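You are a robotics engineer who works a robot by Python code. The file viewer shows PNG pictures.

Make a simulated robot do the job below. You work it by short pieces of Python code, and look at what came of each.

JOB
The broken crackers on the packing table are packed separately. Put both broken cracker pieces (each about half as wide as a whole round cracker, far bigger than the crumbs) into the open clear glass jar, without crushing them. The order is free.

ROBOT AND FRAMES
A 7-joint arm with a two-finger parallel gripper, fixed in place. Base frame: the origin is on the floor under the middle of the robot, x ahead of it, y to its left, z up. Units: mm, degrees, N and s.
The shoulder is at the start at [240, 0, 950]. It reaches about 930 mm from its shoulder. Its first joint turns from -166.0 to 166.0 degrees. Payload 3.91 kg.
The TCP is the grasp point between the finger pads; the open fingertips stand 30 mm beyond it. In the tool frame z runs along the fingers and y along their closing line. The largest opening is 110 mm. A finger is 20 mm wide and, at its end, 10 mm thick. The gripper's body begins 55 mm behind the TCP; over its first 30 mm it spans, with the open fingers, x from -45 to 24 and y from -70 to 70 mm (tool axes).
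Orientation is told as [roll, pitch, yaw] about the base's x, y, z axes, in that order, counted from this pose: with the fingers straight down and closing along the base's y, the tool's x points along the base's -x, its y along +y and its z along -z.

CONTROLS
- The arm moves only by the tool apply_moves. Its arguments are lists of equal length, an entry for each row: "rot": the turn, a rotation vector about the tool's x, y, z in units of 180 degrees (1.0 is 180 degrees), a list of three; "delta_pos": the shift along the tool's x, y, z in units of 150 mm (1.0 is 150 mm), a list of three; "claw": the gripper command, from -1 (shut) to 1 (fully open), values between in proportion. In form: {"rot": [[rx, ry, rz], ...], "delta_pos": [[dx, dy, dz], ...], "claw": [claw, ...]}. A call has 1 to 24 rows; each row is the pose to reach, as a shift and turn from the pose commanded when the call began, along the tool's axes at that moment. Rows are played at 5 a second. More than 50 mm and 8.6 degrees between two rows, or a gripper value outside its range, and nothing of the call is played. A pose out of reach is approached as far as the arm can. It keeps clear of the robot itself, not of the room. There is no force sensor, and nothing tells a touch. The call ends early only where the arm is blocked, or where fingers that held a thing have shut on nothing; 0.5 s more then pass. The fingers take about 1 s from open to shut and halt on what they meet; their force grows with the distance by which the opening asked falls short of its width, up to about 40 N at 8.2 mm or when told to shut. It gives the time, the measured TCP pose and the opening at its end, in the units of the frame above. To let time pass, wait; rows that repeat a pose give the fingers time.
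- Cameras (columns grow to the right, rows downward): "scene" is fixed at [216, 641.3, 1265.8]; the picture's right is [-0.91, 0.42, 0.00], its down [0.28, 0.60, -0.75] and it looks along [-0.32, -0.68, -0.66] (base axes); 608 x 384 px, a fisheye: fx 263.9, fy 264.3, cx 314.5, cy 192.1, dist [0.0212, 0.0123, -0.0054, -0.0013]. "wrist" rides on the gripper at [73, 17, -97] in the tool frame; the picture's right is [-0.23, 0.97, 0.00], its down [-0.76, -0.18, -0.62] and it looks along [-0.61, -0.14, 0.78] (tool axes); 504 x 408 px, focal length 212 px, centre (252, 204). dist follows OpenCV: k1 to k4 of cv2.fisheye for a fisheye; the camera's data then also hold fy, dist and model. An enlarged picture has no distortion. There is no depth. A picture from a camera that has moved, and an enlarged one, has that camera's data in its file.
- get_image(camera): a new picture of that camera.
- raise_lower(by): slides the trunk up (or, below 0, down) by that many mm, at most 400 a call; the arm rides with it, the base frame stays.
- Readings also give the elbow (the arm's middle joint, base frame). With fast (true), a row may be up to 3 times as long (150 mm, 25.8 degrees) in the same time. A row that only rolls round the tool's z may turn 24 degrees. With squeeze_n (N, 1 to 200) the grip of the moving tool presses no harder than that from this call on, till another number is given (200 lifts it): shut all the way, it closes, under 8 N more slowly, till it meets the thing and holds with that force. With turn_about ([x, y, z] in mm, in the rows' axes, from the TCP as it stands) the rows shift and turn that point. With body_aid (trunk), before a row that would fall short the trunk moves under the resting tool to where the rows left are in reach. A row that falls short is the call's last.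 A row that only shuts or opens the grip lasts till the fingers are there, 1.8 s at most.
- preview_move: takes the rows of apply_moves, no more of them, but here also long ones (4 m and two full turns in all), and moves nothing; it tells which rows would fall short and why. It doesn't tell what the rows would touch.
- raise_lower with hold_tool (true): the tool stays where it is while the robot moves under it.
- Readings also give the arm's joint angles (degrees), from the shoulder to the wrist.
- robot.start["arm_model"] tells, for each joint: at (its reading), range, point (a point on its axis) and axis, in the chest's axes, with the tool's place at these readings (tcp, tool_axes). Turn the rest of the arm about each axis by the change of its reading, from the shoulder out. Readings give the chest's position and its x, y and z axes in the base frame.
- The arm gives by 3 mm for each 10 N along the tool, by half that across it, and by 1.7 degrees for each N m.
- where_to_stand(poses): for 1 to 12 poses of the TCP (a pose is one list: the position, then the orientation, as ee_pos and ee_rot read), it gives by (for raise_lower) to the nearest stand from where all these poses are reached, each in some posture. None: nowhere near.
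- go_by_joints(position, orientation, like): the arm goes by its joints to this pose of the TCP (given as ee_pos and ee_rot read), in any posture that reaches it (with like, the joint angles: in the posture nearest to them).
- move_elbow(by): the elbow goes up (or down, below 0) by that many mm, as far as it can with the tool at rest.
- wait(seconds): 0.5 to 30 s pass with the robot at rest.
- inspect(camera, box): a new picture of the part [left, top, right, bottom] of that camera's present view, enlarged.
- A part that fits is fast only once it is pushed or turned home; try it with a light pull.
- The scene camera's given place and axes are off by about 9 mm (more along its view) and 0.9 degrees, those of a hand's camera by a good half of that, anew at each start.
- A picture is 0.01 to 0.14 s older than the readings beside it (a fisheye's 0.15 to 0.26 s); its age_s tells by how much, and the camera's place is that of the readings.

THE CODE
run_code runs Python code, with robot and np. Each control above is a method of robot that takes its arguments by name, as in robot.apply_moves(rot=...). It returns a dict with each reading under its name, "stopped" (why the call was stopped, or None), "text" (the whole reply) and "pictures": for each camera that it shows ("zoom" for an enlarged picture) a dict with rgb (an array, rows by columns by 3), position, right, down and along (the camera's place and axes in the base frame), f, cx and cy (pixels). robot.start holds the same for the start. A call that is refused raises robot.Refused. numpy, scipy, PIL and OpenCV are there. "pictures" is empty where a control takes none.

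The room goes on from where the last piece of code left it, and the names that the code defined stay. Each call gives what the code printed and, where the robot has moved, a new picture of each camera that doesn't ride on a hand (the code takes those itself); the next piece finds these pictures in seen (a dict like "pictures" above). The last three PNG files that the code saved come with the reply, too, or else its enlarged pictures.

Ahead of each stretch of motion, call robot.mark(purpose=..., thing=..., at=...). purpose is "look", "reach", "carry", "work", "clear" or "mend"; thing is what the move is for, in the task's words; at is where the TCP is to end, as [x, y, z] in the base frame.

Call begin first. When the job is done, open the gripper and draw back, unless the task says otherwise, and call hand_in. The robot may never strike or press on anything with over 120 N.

Request:
begin()

```text
The code runs in /workdir/runs/start0.
clock: 0.0
ee_pos: [500.7, -438.8, 955.8]
ee_rot: [0.0, 0.0, -0.1]
grip_width: 109.8
joint angles: [9.8, 110.7, 78.3, 91.5, 68.6, 100.4, 74.6]
elbow: [562.0, -94.1, 1084.7]
trunk travel left (down, up): [-465.0, 217.0]
chest position: [139.4, 0.2, 950.3]
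chest axes: [[1.0, 0.0, 0.0], [0.0, 1.0, 0.0], [0.0, 0.0, 1.0]]
at 0 s; pictures: scene
```

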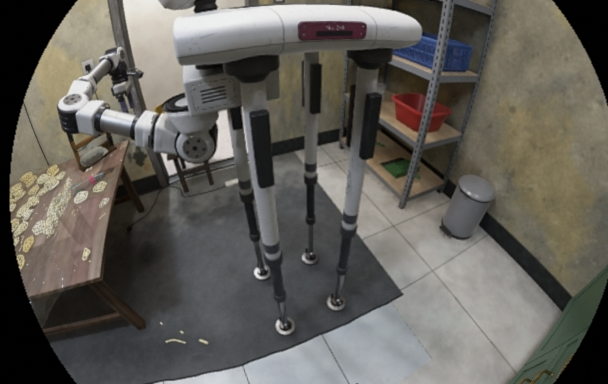

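```python
from PIL import Image
import json
print({k:(v if k not in('pictures',) else None) for k,v in robot.start.items()})
def save(p,name,s=1):
    im=Image.fromarray(np.asarray(p['rgb']).astype(np.uint8))
    if s!=1: im=im.resize((int(im.width*s),int(im.height*s)),Image.LANCZOS)
    im.save(name)
r=robot.get_image(camera='wrist'); w0=r['pictures']['wrist']; save(w0,'w0.png',2)
print({k:v for k,v in w0.items() if k!='rgb'})
r=robot.inspect(camera='scene',box=[0,120,160,320]); z0=r['pictures']['zoom']; save(z0,'z0.png',1)
print({k:v for k,v in z0.items() if k!='rgb'}, z0['rgb'].shape)
r=robot.get_image(camera='scene'); s0=r['pictures']['scene']; save(s0,'s0.png',2)
print({k:v for k,v in s0.items() if k!='rgb'})
```

```text
{'stopped': None, 'text': 'clock: 0.0\nee_pos: [500.7, -438.8, 955.8]\nee_rot: [0.0, 0.0, -0.1]\ngrip_width: 109.8\njoint angles: [9.8, 110.7, 78.3, 91.5, 68.6, 100.4, 74.6]\nelbow: [562.0, -94.1, 1084.7]\ntrunk travel left (down, up): [-465.0, 217.0]\nchest position: [139.4, 0.2, 950.3]\nchest axes: [[1.0, 0.0, 0.0], [0.0, 1.0, 0.0], [0.0, 0.0, 1.0]]', 'clock': 0.0, 'ee_pos': [500.7, -438.8, 955.8], 'ee_rot': [0.0, 0.0, -0.1], 'grip_width': 109.8, 'joint angles': [9.8, 110.7, 78.3, 91.5, 68.6, 100.4, 74.6], 'elbow': [562.0, -94.1, 1084.7], 'trunk travel left (down, up)': [-465.0, 217.0], 'chest position': [139.4, 0.2, 950.3], 'chest axes': [[1.0, 0.0, 0.0], [0.0, 1.0, 0.0], [0.0, 0.0, 1.0]], 'pictures': None, 'arm_model': {'at': [9.83, 110.68, 78.27, 91.51, 68.64, 100.38, 74.57], 'range': [[-164.0, 164.0], [-66.0, 124.0], [-147.0, 147.0], [2.0, 147.0], [-164.0, 164.0], [-115.0, 115.0], [-172.0, 172.0]], 'point': [[100.0, 0.0, 100.0], [100.0, 0.0, 0.0], [199.6, -17.2, 38.1], [423.5, -91.1, 133.9], [425.6, -206.8, 167.3], [361.4, -438.9, 211.6], [361.4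, -438.9, 141.6]], 'axis': [[0.0, 0.0, -1.0], [-0.1707, -0.9853, 0.0], [0.9218, -0.1597, 0.3532], [0.3061, -0.2593, -0.916], [-0.262, -0.948, 0.1808], [0.9639, -0.2664, -0.0002], [-0.0003, -0.0005, -1.0]], 'slides': [False, False, False, False, False, False, False], 'tcp': [361.4, -439.0, 6.6], 'tool_axes': [[-1.0, 0.0005, 0.0003], [0.0005, 1.0, -0.0005], [-0.0003, -0.0005, -1.0]]}}
{'position': array([ 428.9, -422.7, 1053.8]), 'right': array([ 0.2278,  0.9737, -0.0015]), 'down': array([ 0.7628, -0.1775,  0.6217]), 'along': array([ 0.6052, -0.1427, -0.7832]), 'f': 212.4, 'cx': 252.0, 'cy': 204.0, 'age_s': 0.04}
{'position': array([ 216. ,  641.3, 1265.8]), 'right': array([-0.9066,  0.4219,  0.    ]), 'down': array([ 0.2791,  0.5996, -0.75  ]), 'along': array([-0.3165, -0.68  , -0.6614]), 'f': 141.8, 'cx': 303.8, 'cy': 303.8, 'age_s': 0.198} (608, 608, 3)
{'position': array([ 216. ,  641.3, 1265.8]), 'right': array([-0.9066,  0.4219,  0.    ]), 'down': array([ 0.2791,  0.5996, -0.75  ]), 'along': array([-0.3165, -0.68  , -0.6614]), 'f': 263.9, 'cx': 314.5, 'cy': 192.1, 'fy': 264.3, 'dist': array([ 0.0212,  0.0123, -0.0054, -0.0013]), 'model': 'fisheye', 'age_s': 0.198}
at 0 s; pictures: w0.png, z0.png, s0.png
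```

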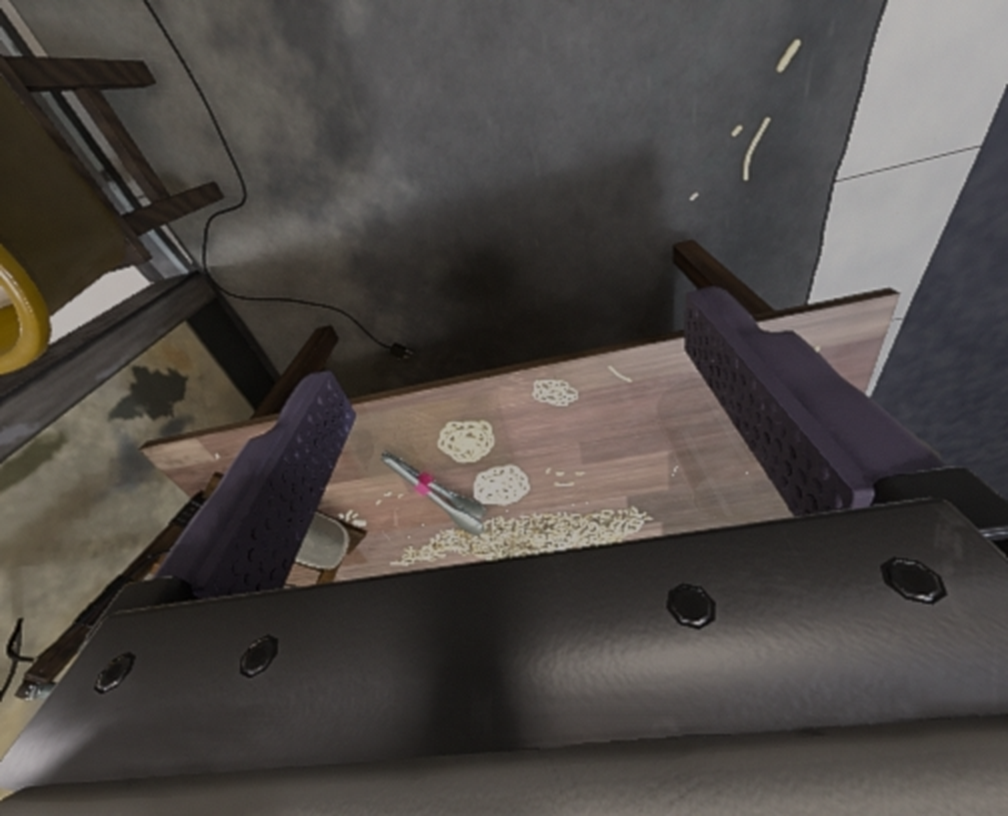

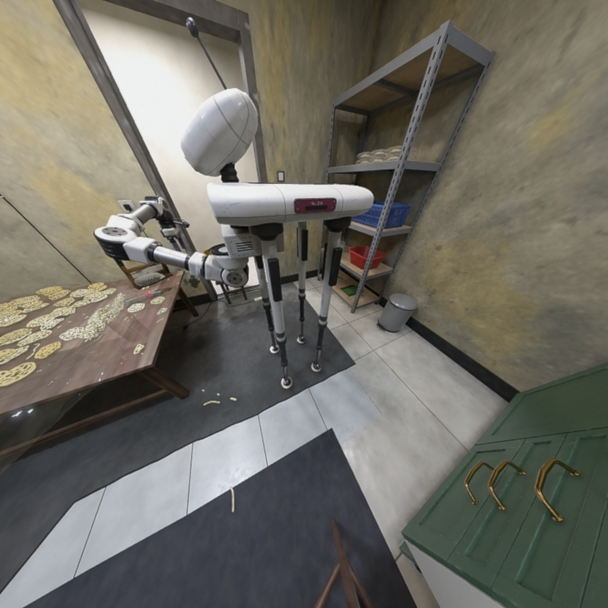

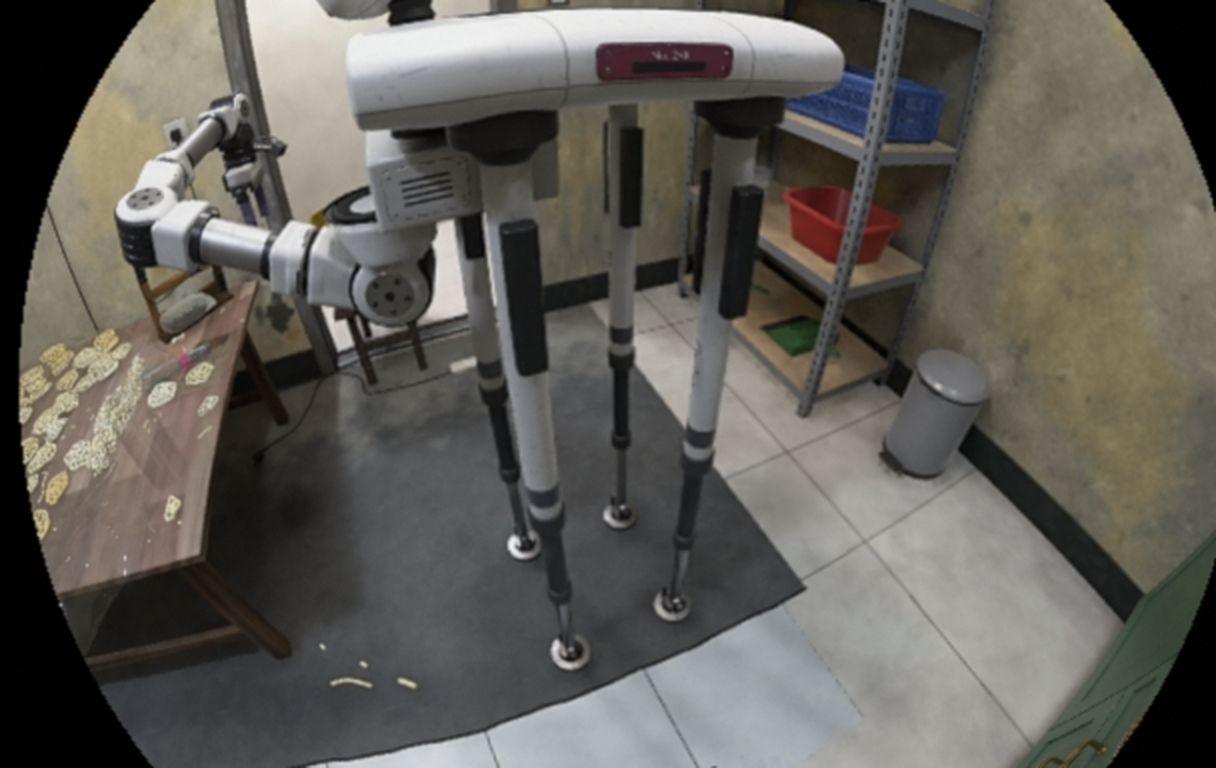

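```python
def info(p): return {k:v for k,v in p.items() if k!='rgb'}, p['rgb'].shape
def insp(cam,box,name=None):
    r=robot.inspect(camera=cam,box=box); z=r['pictures']['zoom']
    if name: save(z,name)
    return z
z1=insp('scene',[10,130,140,240],'z1.png'); print(info(z1))
z2=insp('scene',[10,220,130,330],'z2.png'); print(info(z2))
z3=insp('wrist',[170,160,400,300],'z3.png'); print(info(z3))
```

```text
({'position': array([ 216. ,  641.3, 1265.8]), 'right': array([-0.9066,  0.4219,  0.    ]), 'down': array([ 0.2791,  0.5996, -0.75  ]), 'along': array([-0.3165, -0.68  , -0.6614]), 'f': 141.8, 'cx': 303.8, 'cy': 303.8, 'age_s': 0.198}, (608, 608, 3))
({'position': array([ 216. ,  641.3, 1265.8]), 'right': array([-0.9066,  0.4219,  0.    ]), 'down': array([ 0.2791,  0.5996, -0.75  ]), 'along': array([-0.3165, -0.68  , -0.6614]), 'f': 301.2, 'cx': 645.6, 'cy': -38.0, 'age_s': 0.198}, (608, 608, 3))
({'position': array([ 428.9, -422.7, 1053.8]), 'right': array([ 0.2278,  0.9737, -0.0015]), 'down': array([ 0.7628, -0.1775,  0.6217]), 'along': array([ 0.6052, -0.1427, -0.7832]), 'f': 465.5, 'cx': 179.7, 'cy': 147.0, 'age_s': 0.04}, (408, 504, 3))
at 0 s; pictures: z1.png, z2.png, z3.png
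```

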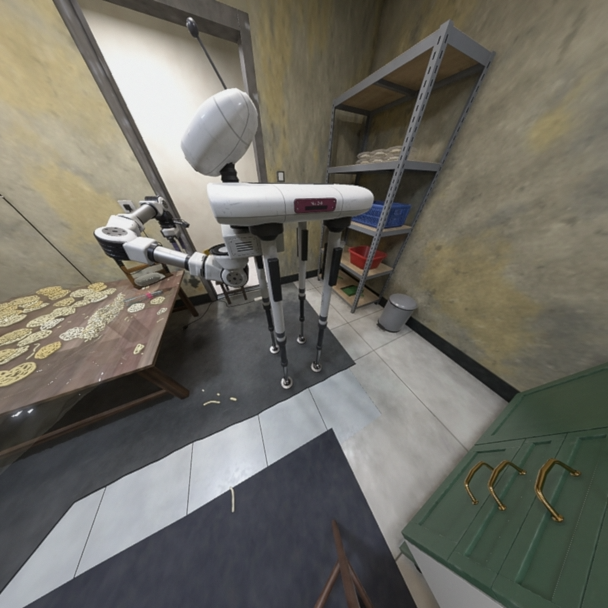

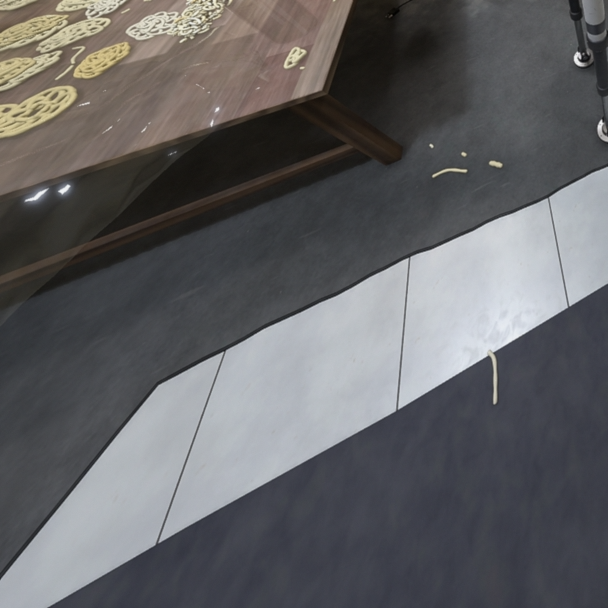

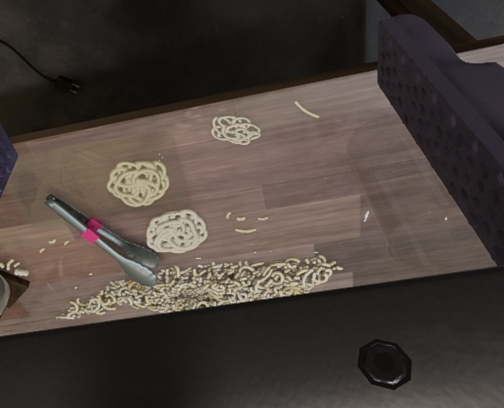

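```python
z4=insp('scene',[60,150,130,230],'z1.png'); print(info(z4))
z5=insp('scene',[45,215,115,295],'z2.png'); print(info(z5))
z6=insp('scene',[25,170,80,250],'z3.png'); print(info(z6))
```

```text
({'position': array([ 216. ,  641.3, 1265.8]), 'right': array([-0.9066,  0.4219,  0.    ]), 'down': array([ 0.2791,  0.5996, -0.75  ]), 'along': array([-0.3165, -0.68  , -0.6614]), 'f': 1075.5, 'cx': 1496.4, 'cy': 316.5, 'age_s': 0.198}, (608, 608, 3))
({'position': array([ 216. ,  641.3, 1265.8]), 'right': array([-0.9066,  0.4219,  0.    ]), 'down': array([ 0.2791,  0.5996, -0.75  ]), 'along': array([-0.3165, -0.68  , -0.6614]), 'f': 813.1, 'cx': 1360.2, 'cy': 1.4, 'age_s': 0.198}, (608, 608, 3))
({'position': array([ 216. ,  641.3, 1265.8]), 'right': array([-0.9066,  0.4219,  0.    ]), 'down': array([ 0.2791,  0.5996, -0.75  ]), 'along': array([-0.3165, -0.68  , -0.6614]), 'f': 908.5, 'cx': 1688.6, 'cy': 198.2, 'age_s': 0.198}, (608, 608, 3))
at 0 s; pictures: z1.png, z2.png, z3.png
```

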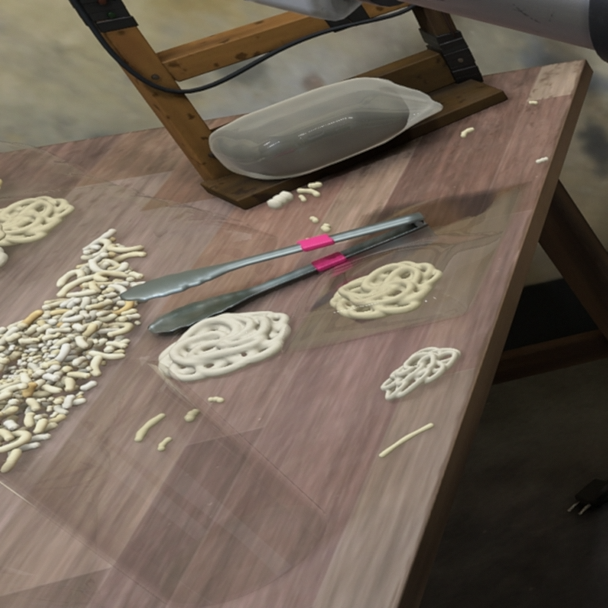

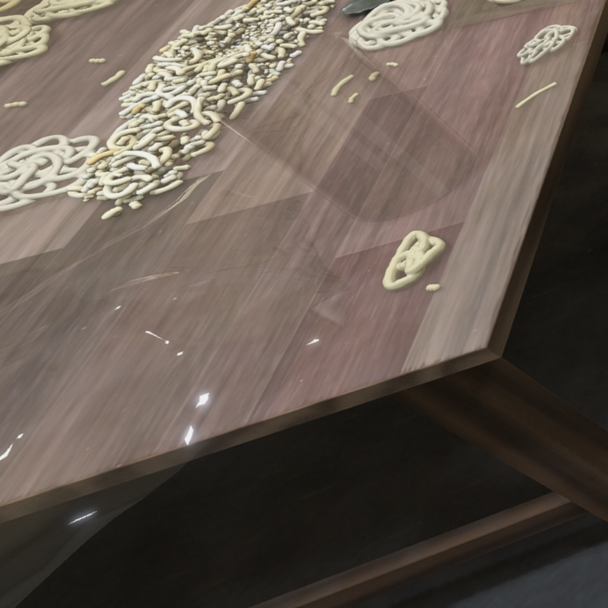

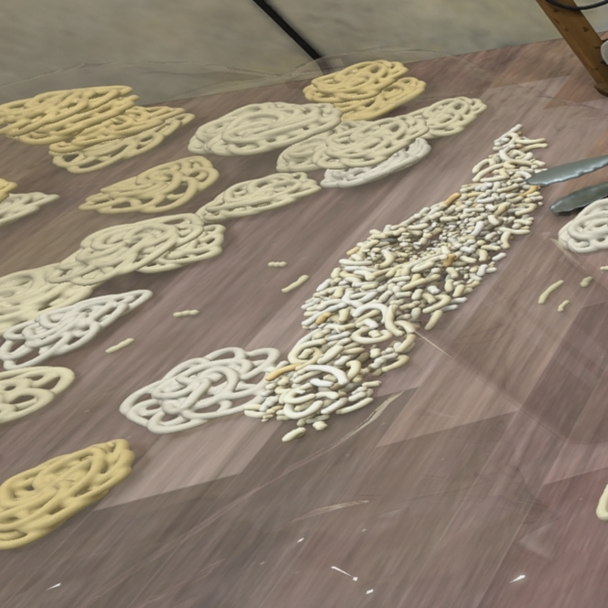

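```python
import cv2
def ray(p,u,v):
    if p.get('model')=='fisheye':
        K=np.array([[p['f'],0,p['cx']],[0,p['fy'],p['cy']],[0,0,1.]])
        x,y=cv2.fisheye.undistortPoints(np.array([[[u,v]]],float),K,np.array(p['dist']))[0,0]
    else:
        x=(u-p['cx'])/p['f']; y=(v-p['cy'])/p['f']
    d=np.array(p['along'])+x*np.array(p['right'])+y*np.array(p['down'])
    return np.array(p['position'],float), d/np.linalg.norm(d)
def tri(*obs):
    A=np.zeros((3,3)); b=np.zeros(3); rs=[]
    for p,u,v in obs:
        o,d=ray(p,u,v); M=np.eye(3)-np.outer(d,d); A+=M; b+=M@o; rs.append((o,M))
    X=np.linalg.solve(A,b)
    return X.round(1),[round(float(np.linalg.norm(M@(X-o))),1) for o,M in rs]
def onz(p,u,v,z):
    o,d=ray(p,u,v); return (o+d*(z-o[2])/d[2]).round(1)
def proj(p,X):
    X=np.asarray(X,float)-np.array(p['position'])
    z=X@np.array(p['along'])
    return np.stack([p['cx']+p['f']*(X@np.array(p['right']))/z, p['cy']+p['f']*(X@np.array(p['down']))/z],-1)
print('white',tri((z3,235,130),(z4,420,372)))
print('yellow whole',tri((z3,139,183),(z4,386,290)))
print('white whole',tri((z3,177,230),(z4,226,344)))
print('stick',tri((z3,296,102),(z4,432,425)),tri((z3,318,117),(z4,381,455)))
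print('corner',tri((w0,894/2,293/2),(z5,487,347)))
print('corner2',tri((w0,141/2,448/2),(z4,583,61)))
```

```text
white (array([ 815.1, -434.9,  556.5]), [10.7, 10.7])
yellow whole (array([ 873.6, -586.2,  561.4]), [9.9, 9.9])
white whole (array([ 993.8, -558.2,  555.7]), [11.2, 11.2])
stick (array([ 789.9, -351.5,  554.6]), [10.6, 10.6]) (array([ 819.9, -325.2,  555.4]), [10.9, 10.9])
corner (array([765.2,   6.5, 550.8]), [13.1, 13.1])
corner2 (array([  791.8, -1146.8,   529.6]), [11.3, 11.3])
at 0 s; pictures: none, as the robot has not moved
```

```python
def enh(p,name,s=1.6,clip=4):
    a=np.asarray(p['rgb']).astype(np.uint8)
    lab=cv2.cvtColor(a,cv2.COLOR_RGB2LAB); lab[...,0]=cv2.createCLAHE(clip,(4,4)).apply(lab[...,0])
    a=cv2.cvtColor(lab,cv2.COLOR_LAB2RGB); a=cv2.resize(a,None,fx=s,fy=s,interpolation=cv2.INTER_CUBIC)
    Image.fromarray(a).save(name)
z7=insp('scene',[50,190,115,275]); enh(z7,'z1.png'); print(info(z7))
z8=insp('wrist',[310,185,410,275]); enh(z8,'z2.png',2); print(info(z8))
z9=insp('scene',[22,160,130,310]); enh(z9,'z3.png',1.6,2); print(info(z9))
```

```text
({'position': array([ 216. ,  641.3, 1265.8]), 'right': array([-0.9066,  0.4219,  0.    ]), 'down': array([ 0.2791,  0.5996, -0.75  ]), 'along': array([-0.3165, -0.68  , -0.6614]), 'f': 953.6, 'cx': 1487.4, 'cy': 76.7, 'age_s': 0.198}, (608, 608, 3))
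({'position': array([ 428.9, -422.7, 1053.8]), 'right': array([ 0.2278,  0.9737, -0.0015]), 'down': array([ 0.7628, -0.1775,  0.6217]), 'along': array([ 0.6052, -0.1427, -0.7832]), 'f': 963.0, 'cx': -237.6, 'cy': 86.1, 'age_s': 0.04}, (408, 504, 3))
({'position': array([ 216. ,  641.3, 1265.8]), 'right': array([-0.9066,  0.4219,  0.    ]), 'down': array([ 0.2791,  0.5996, -0.75  ]), 'along': array([-0.3165, -0.68  , -0.6614]), 'f': 258.8, 'cx': 554.8, 'cy': 52.8, 'age_s': 0.198}, (608, 608, 3))
at 0 s; pictures: z1.png, z2.png, z3.png
```

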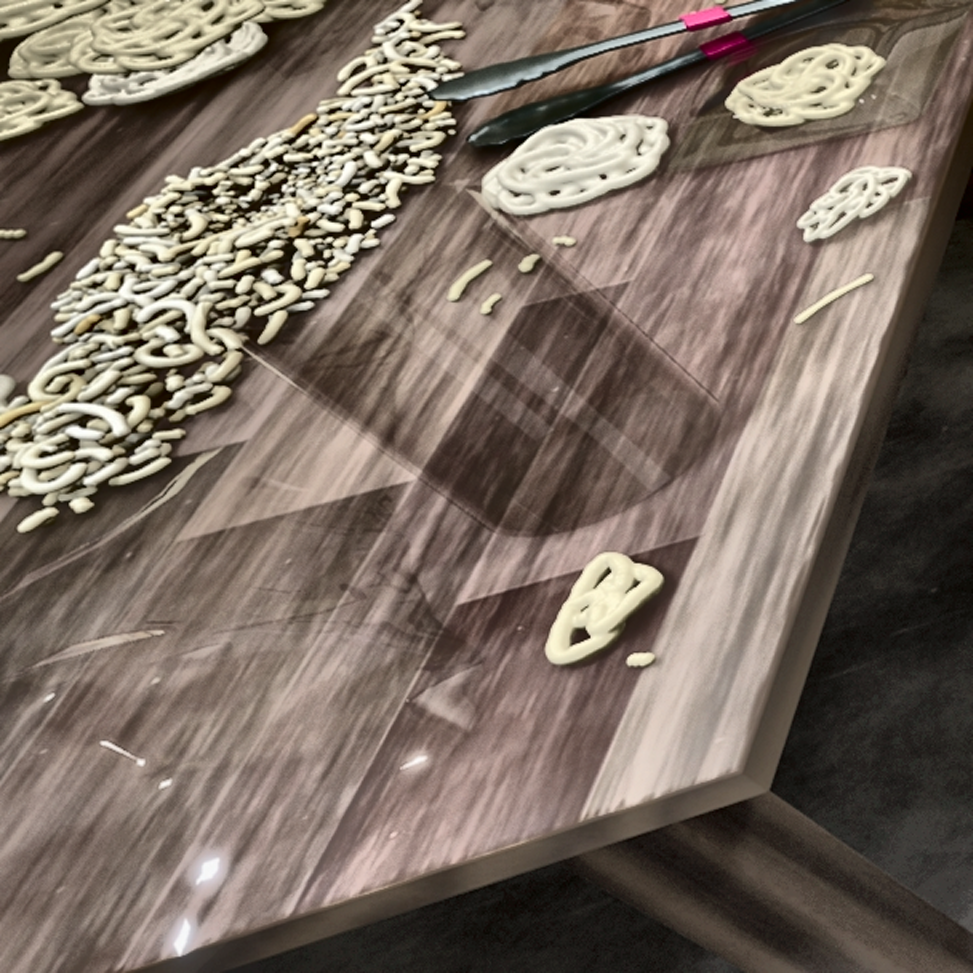

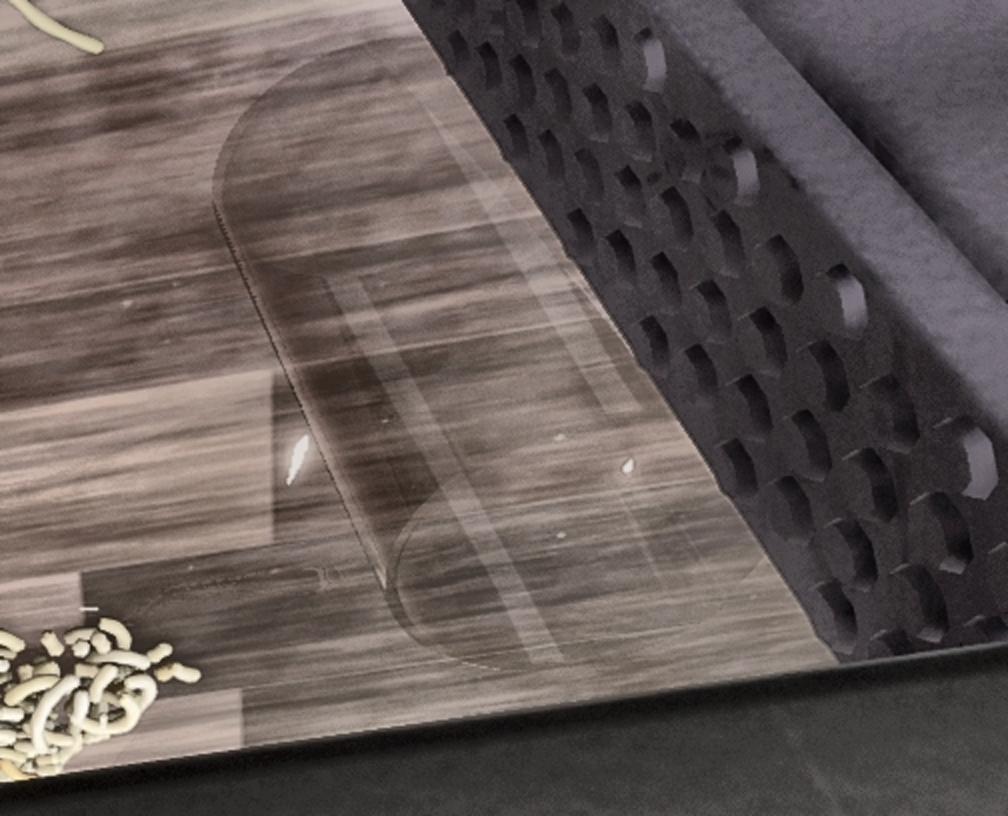

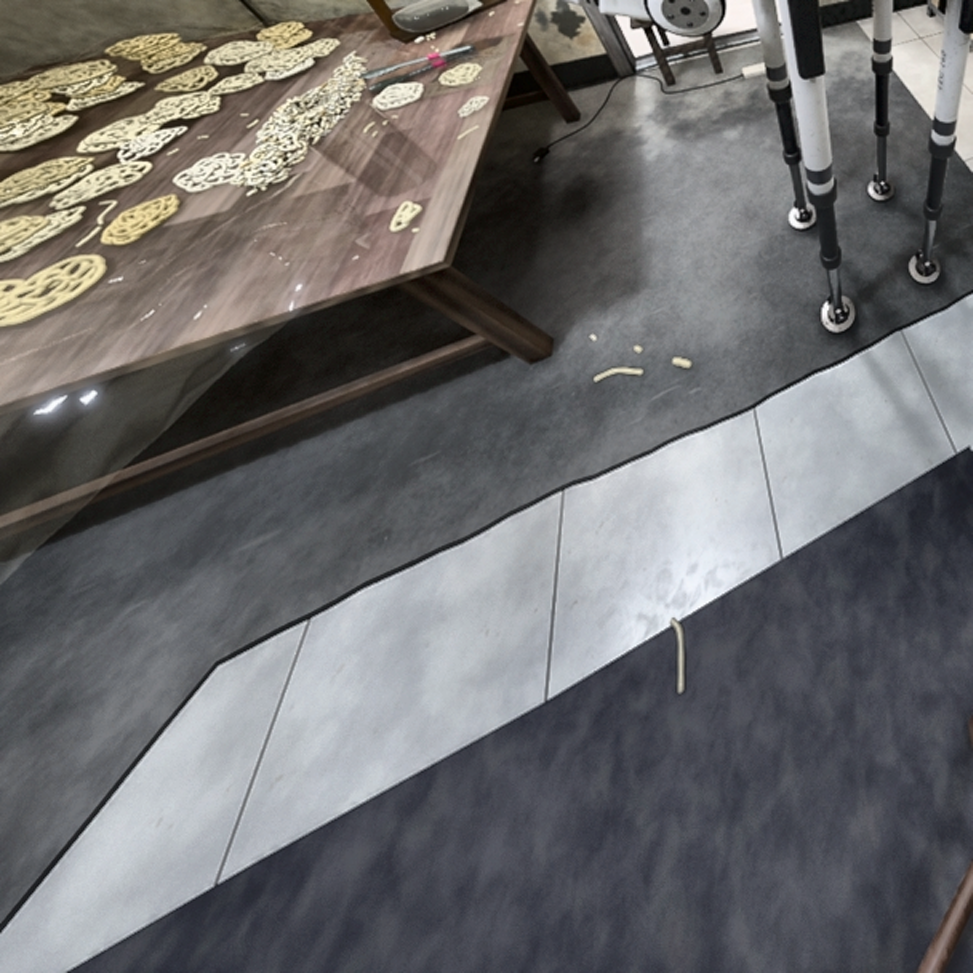

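```python
def ortho(p,z,xr,yr,res=1.0,name=None,grid=50):
    # picture: up = +x, left = +y
    xs=np.arange(xr[1],xr[0],-res); ys=np.arange(yr[1],yr[0],-res)
    Y,X=np.meshgrid(ys,xs); P=np.stack([X,Y,np.full_like(X,z)],-1)
    uv=proj(p,P).astype(np.float32)
    a=cv2.remap(np.asarray(p['rgb']).astype(np.uint8),uv[...,0],uv[...,1],cv2.INTER_CUBIC)
    a=np.ascontiguousarray(a)
    if grid:
        b=a.copy()
        for x in range(int(np.ceil(xr[0]/grid)*grid),int(xr[1]),grid):
            v=int(round((xr[1]-x)/res)); cv2.line(b,(0,v),(a.shape[1],v),(0,255,255),1)
        for y in range(int(np.ceil(yr[0]/grid)*grid),int(yr[1]),grid):
            u=int(round((yr[1]-y)/res)); cv2.line(b,(u,0),(u,a.shape[0]),(0,255,255),1)
        a=cv2.addWeighted(a,.7,b,.3,0)
        for x in range(int(np.ceil(xr[0]/grid)*grid),int(xr[1]),grid):
            v=int(round((xr[1]-x)/res)); cv2.putText(a,str(x),(2,v-2),0,.4,(0,255,255),1)
        for y in range(int(np.ceil(yr[0]/grid)*grid),int(yr[1]),grid):
            u=int(round((yr[1]-y)/res)); cv2.putText(a,str(y),(u+2,12),0,.4,(0,255,255),1)
    if name: Image.fromarray(a).save(name)
    return a
za=insp('scene',[32,150,125,290]); print(info(za))
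ortho(za,555,(700,1700),(-1200,100),1.2,'z1.png',100)
ortho(z7,555,(730,1100),(-700,30),0.7,'z2.png',50)
zb=insp('wrist',[210,175,310,260])
ortho(zb,555,(730,1100),(-700,-300),0.5,'z3.png',50);
```

```text
({'position': array([ 216. ,  641.3, 1265.8]), 'right': array([-0.9066,  0.4219,  0.    ]), 'down': array([ 0.2791,  0.5996, -0.75  ]), 'along': array([-0.3165, -0.68  , -0.6614]), 'f': 615.1, 'cx': 1137.5, 'cy': 186.2, 'age_s': 0.198}, (608, 608, 3))
at 0 s; pictures: z1.png, z2.png, z3.png
```

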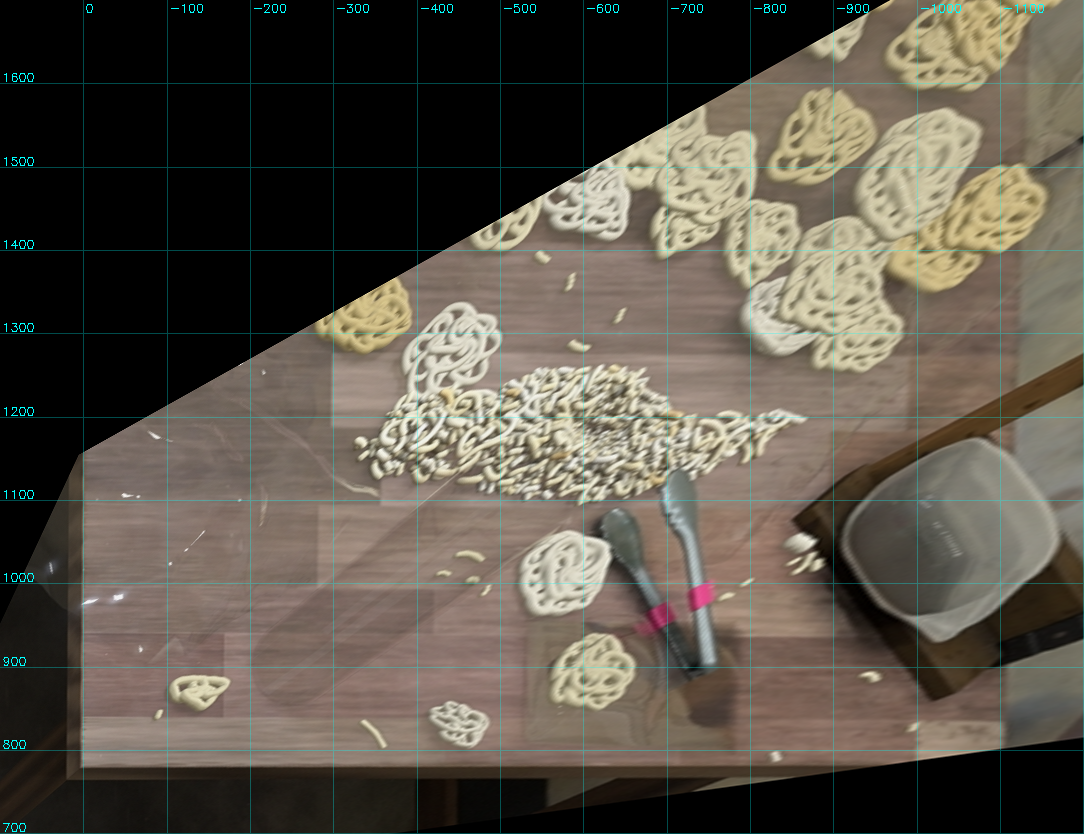

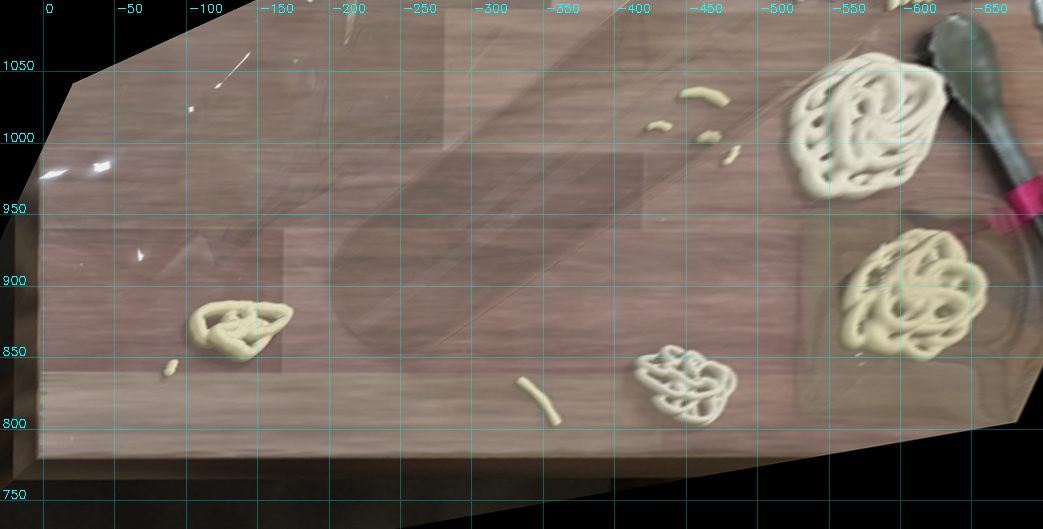

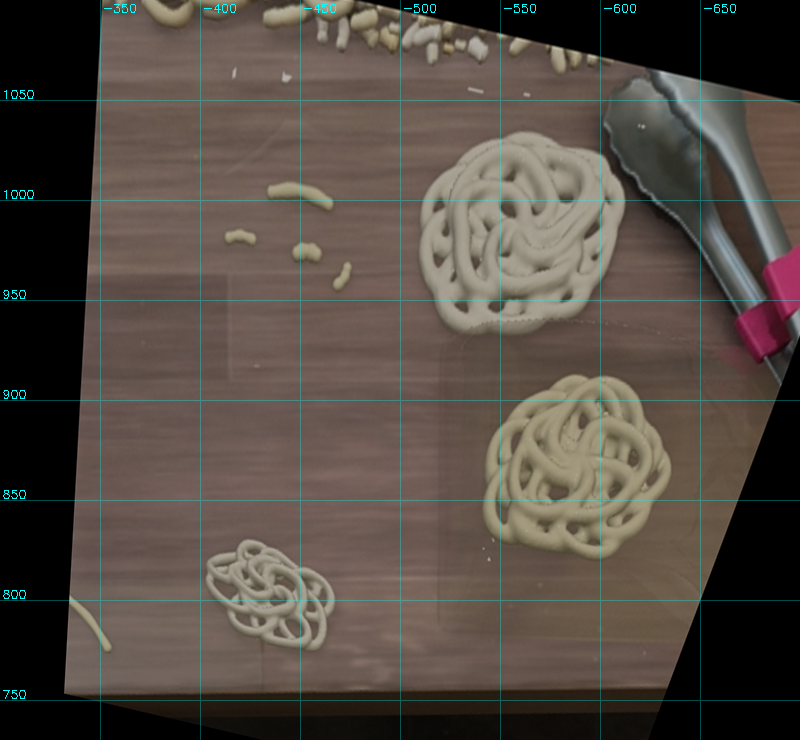

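```python
zg=insp('scene',[100,45,155,125]); save(zg,'z1.png',1.5); print(info(zg))
zj=insp('scene',[58,198,100,250]); enh(zj,'z2.png',1.6,3); print(info(zj))
print(onz(z8,365/2,160/2,555), onz(z8,215/2,195/2,555), onz(z8,380/2,40/2,555))
for z in (680,700,720,740): print(z,onz(z8,578/2,575/2,z), onz(z8,388/2,590/2,z), onz(z8,530/2,670/2,z))
zk=insp('wrist',[320,190,404,275]); enh(zk,'z3.png',2,3)
```

```text
({'position': array([ 216. ,  641.3, 1265.8]), 'right': array([-0.9066,  0.4219,  0.    ]), 'down': array([ 0.2791,  0.5996, -0.75  ]), 'along': array([-0.3165, -0.68  , -0.6614]), 'f': 1179.4, 'cx': 1412.6, 'cy': 953.9, 'age_s': 0.198}, (608, 608, 3))
({'position': array([ 216. ,  641.3, 1265.8]), 'right': array([-0.9066,  0.4219,  0.    ]), 'down': array([ 0.2791,  0.5996, -0.75  ]), 'along': array([-0.3165, -0.68  , -0.6614]), 'f': 1519.3, 'cx': 2170.0, 'cy': 37.6, 'age_s': 0.198}, (608, 608, 3))
[ 872.  -243.4  555. ] [ 876.  -291.6  555. ] [ 823.6 -240.5  555. ]
680 [ 937.2 -221.2  680. ] [ 931.6 -275.7  680. ] [ 981.4 -231.   680. ]
700 [ 910.  -231.9  700. ] [ 904.7 -283.6  700. ] [ 951.8 -241.3  700. ]
720 [ 882.8 -242.7  720. ] [ 877.8 -291.4  720. ] [ 922.3 -251.5  720. ]
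740 [ 855.6 -253.5  740. ] [ 850.9 -299.3  740. ] [ 892.7 -261.8  740. ]
at 0 s; pictures: z1.png, z2.png, z3.png
```

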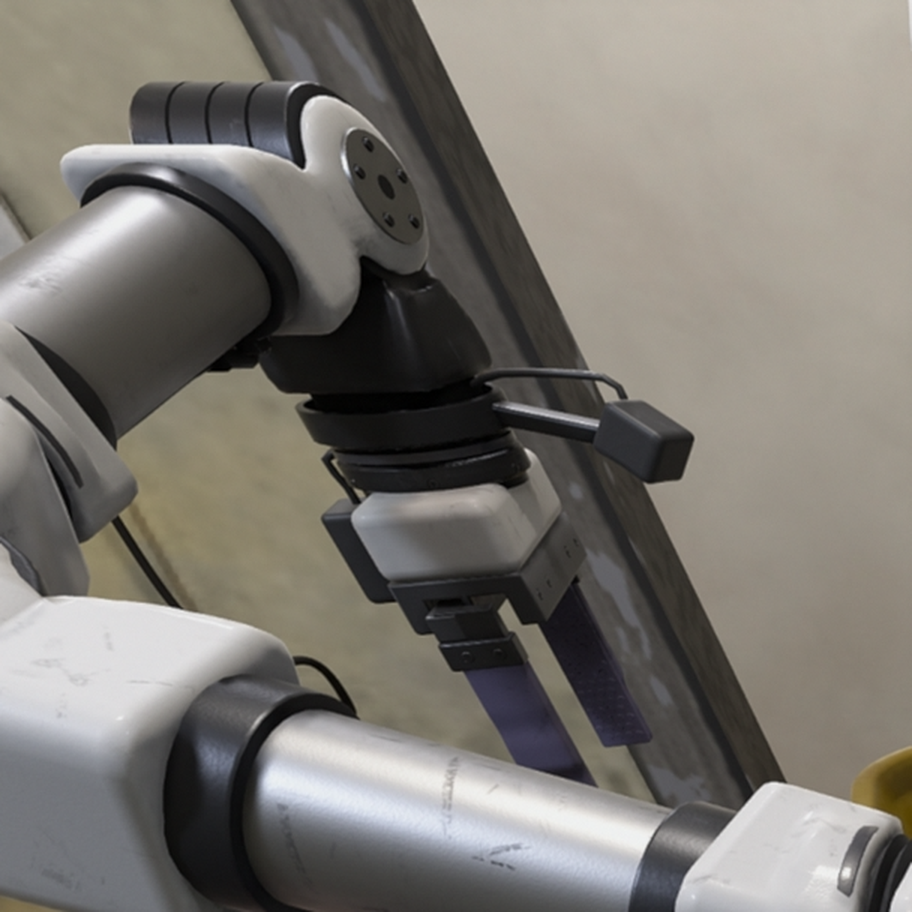

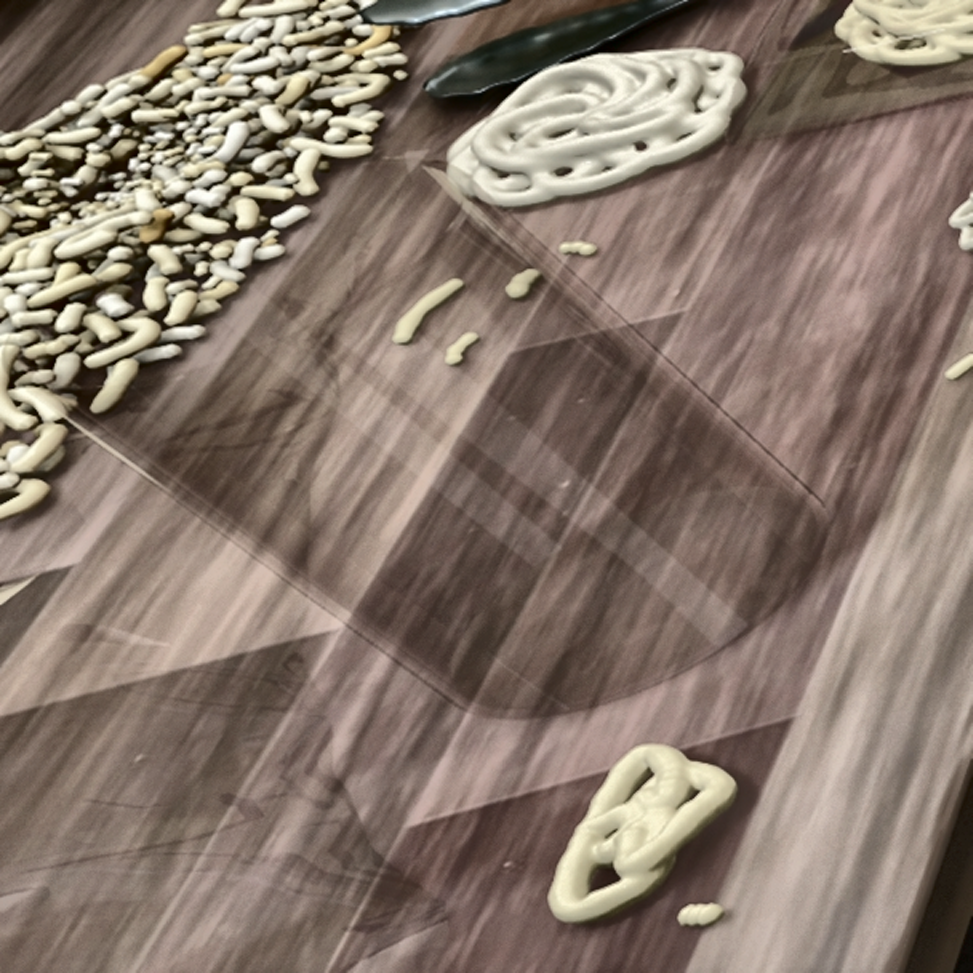

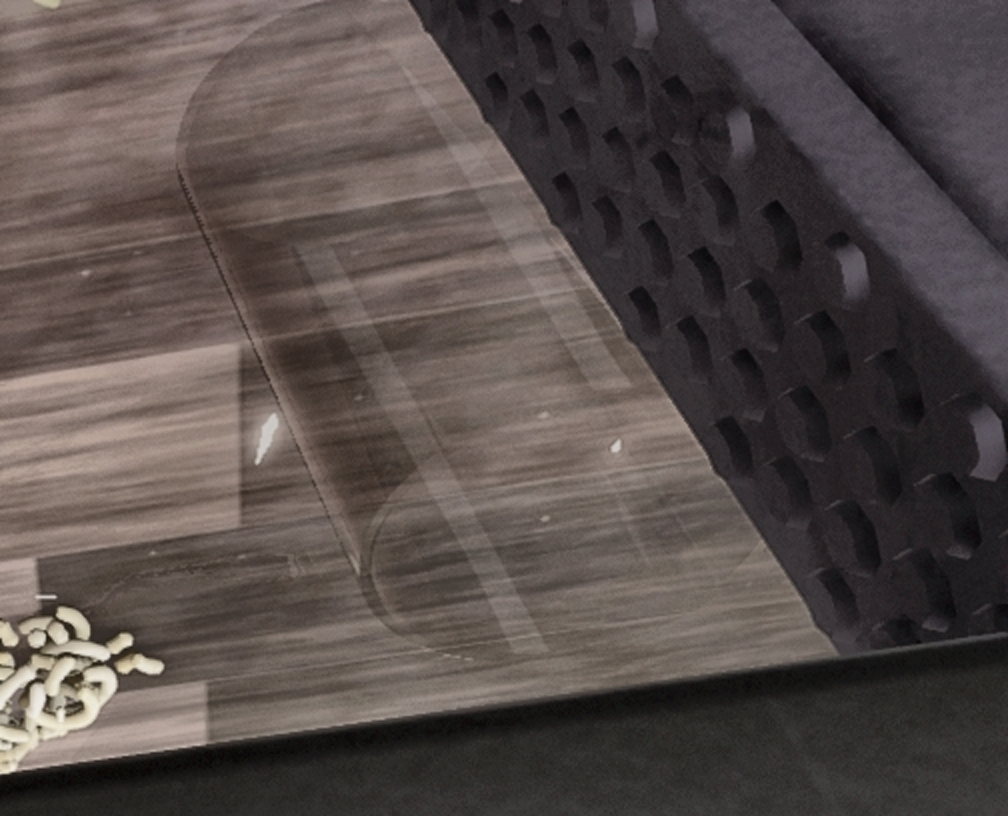

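```python
from scipy.spatial.transform import Rotation as Rot, Slerp
R0=np.diag([-1.,1,-1])
def Rof(rpy): return Rot.from_euler('xyz',rpy,degrees=True).as_matrix()@R0
st=robot.start
Rt=Rof(st['ee_rot']); pt=np.array(st['ee_pos'])
def intool(p,pos,rpy):
    R=Rof(rpy); q=dict(p)
    q['position']=R.T@(np.array(p['position'])-pos)
    for k in('right','down','along'): q[k]=R.T@np.array(p[k])
    return q
wt=intool(w0,pt,st['ee_rot']); print(info(wt))
def onplane(p,u,v,ax,val):
    o,d=ray(p,u,v); return (o+d*(val-o[ax])/d[ax]).round(1)
print('right finger inner face corners on y=55')
for u,v in [(688,297),(685,343),(858,490),(795,515)]: print(onplane(wt,u/2,v/2,1,55))
print('left finger inner on y=-55')
for u,v in [(331,372),(355,415),(200,590),(283,587)]: print(onplane(wt,u/2,v/2,1,-55))
print('right outer on x=10')
for u,v in [(688,297),(722,288),(760,328),(795,333),(868,395),(945,465),(858,490),(975,470)]: print(onplane(wt,u/2,v/2,0,10))
print('left outer on x=10')
for u,v in [(331,372),(306,378),(275,428),(250,440),(210,500),(158,578),(125,587)]: print(onplane(wt,u/2,v/2,0,10))
r=robot.where_to_stand(poses=[[805,-435,587,0,0,60],[805,-435,780,0,0,60],[873,-243,790,0,0,90],[873,-243,690,0,0,90],[845,-130,587,0,0,-90]]); print(r['text'])
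```

```text
({'position': array([ 71.82799043,  15.9746609 , -98.        ]), 'right': array([-0.22610023,  0.9740961 ,  0.0015    ]), 'down': array([-0.76310863, -0.17616839, -0.6217    ]), 'along': array([-0.60544814, -0.14164351,  0.7832    ]), 'f': 212.4, 'cx': 252.0, 'cy': 204.0, 'age_s': 0.04}, (408, 504, 3))
right finger inner face corners on y=55
[11.6 55.  15.2]
[-4.2 55.  16.2]
[ 14.1  55.  -57.2]
[ -5.4  55.  -47.1]
left finger inner on y=-55
[ 11.  -55.   15.3]
[ -6.8 -55.   14.8]
[ 12. -55. -58.]
[ -7.7 -55.  -46.9]
right outer on x=10
[10.  56.  18.1]
[10.  65.8 19.3]
[10.  65.5 -4.8]
[10.  71.  -9.6]
[ 10.   71.6 -34. ]
[ 10.   71.5 -52. ]
[ 10.   57.8 -54.4]
[ 10.   74.3 -53.6]
left outer on x=10
[ 10.  -56.1  17.1]
[ 10.  -64.8  16.5]
[ 10.  -64.4  -8.4]
[ 10.  -70.4 -11.8]
[ 10.  -70.  -32.8]
[ 10.  -69.6 -52.6]
[ 10.  -76.5 -53.7]
by: None
at 0 s; pictures: scene
```

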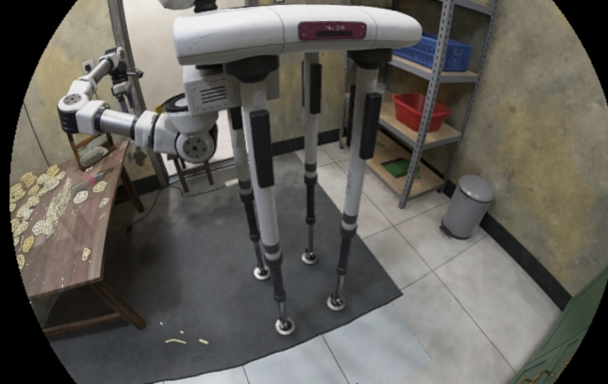

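```python
print('body edge x=24',[onplane(wt,u/2,v/2,0,24) for u,v in [(108,614),(500,556),(945,499)]])
print('body edge z=-55',[onplane(wt,u/2,v/2,2,-55) for u,v in [(108,614),(500,556),(945,499)]])
gt=intool(zg,pt,st['ee_rot'])
for nm,(u,v),y in [('far tip a',(603,746),-55),('far tip b',(648,742),-55),('near holder bottom a',(452,671),75),('near holder b',(523,664),75),('body a',(413,633),70),('body corner',(540,623),0)]:
    print(nm,onplane(gt,u/1.5,v/1.5,1,y))
print('cam',onplane(gt,645/1.5,440/1.5,1,17),'j6 disk',onplane(gt,387/1.5,187/1.5,1,12))
for P in [[805,-435,587,0,0,60],[805,-435,780,0,0,60],[873,-243,790,0,0,90],[873,-243,690,0,0,90],[845,-130,587,0,0,-90]]:
    print(P,robot.where_to_stand(poses=[P])['text'])
zf=insp('wrist',[330,130,504,290]); enh(zf,'z1.png',2,2)
zf2=insp('wrist',[30,170,200,320]); enh(zf2,'z2.png',2,2)
zg2=insp('scene',[108,68,146,116]); enh(zg2,'z3.png',1.6,2)
```

```text
body edge x=24 [array([ 24., -55., -68.]), array([ 24. ,   4.3, -66.8]), array([ 24. ,  55.6, -66.9])]
body edge z=-55 [array([  3.4, -85.6, -55. ]), array([  5.9,  -0.1, -55. ]), array([  5.6,  70.9, -55. ])]
far tip a [-29.4 -55.   20.7]
far tip b [-10.4 -55.   21.6]
near holder bottom a [-29.8  75.  -54.6]
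near holder b [ -4.7  75.  -54. ]
body a [-36.6  70.  -69.5]
body corner [-11.8   0.  -51.1]
cam [  65.1   17.  -122.4] j6 disk [  20.4   12.  -215.5]
[805, -435, 587, 0, 0, 60] by: None
[805, -435, 780, 0, 0, 60] by: None
[873, -243, 790, 0, 0, 90] by: 0.0
[873, -243, 690, 0, 0, 90] by: 0.0
[845, -130, 587, 0, 0, -90] by: -100.0
at 0 s; pictures: scene, z1.png, z2.png, z3.png
```

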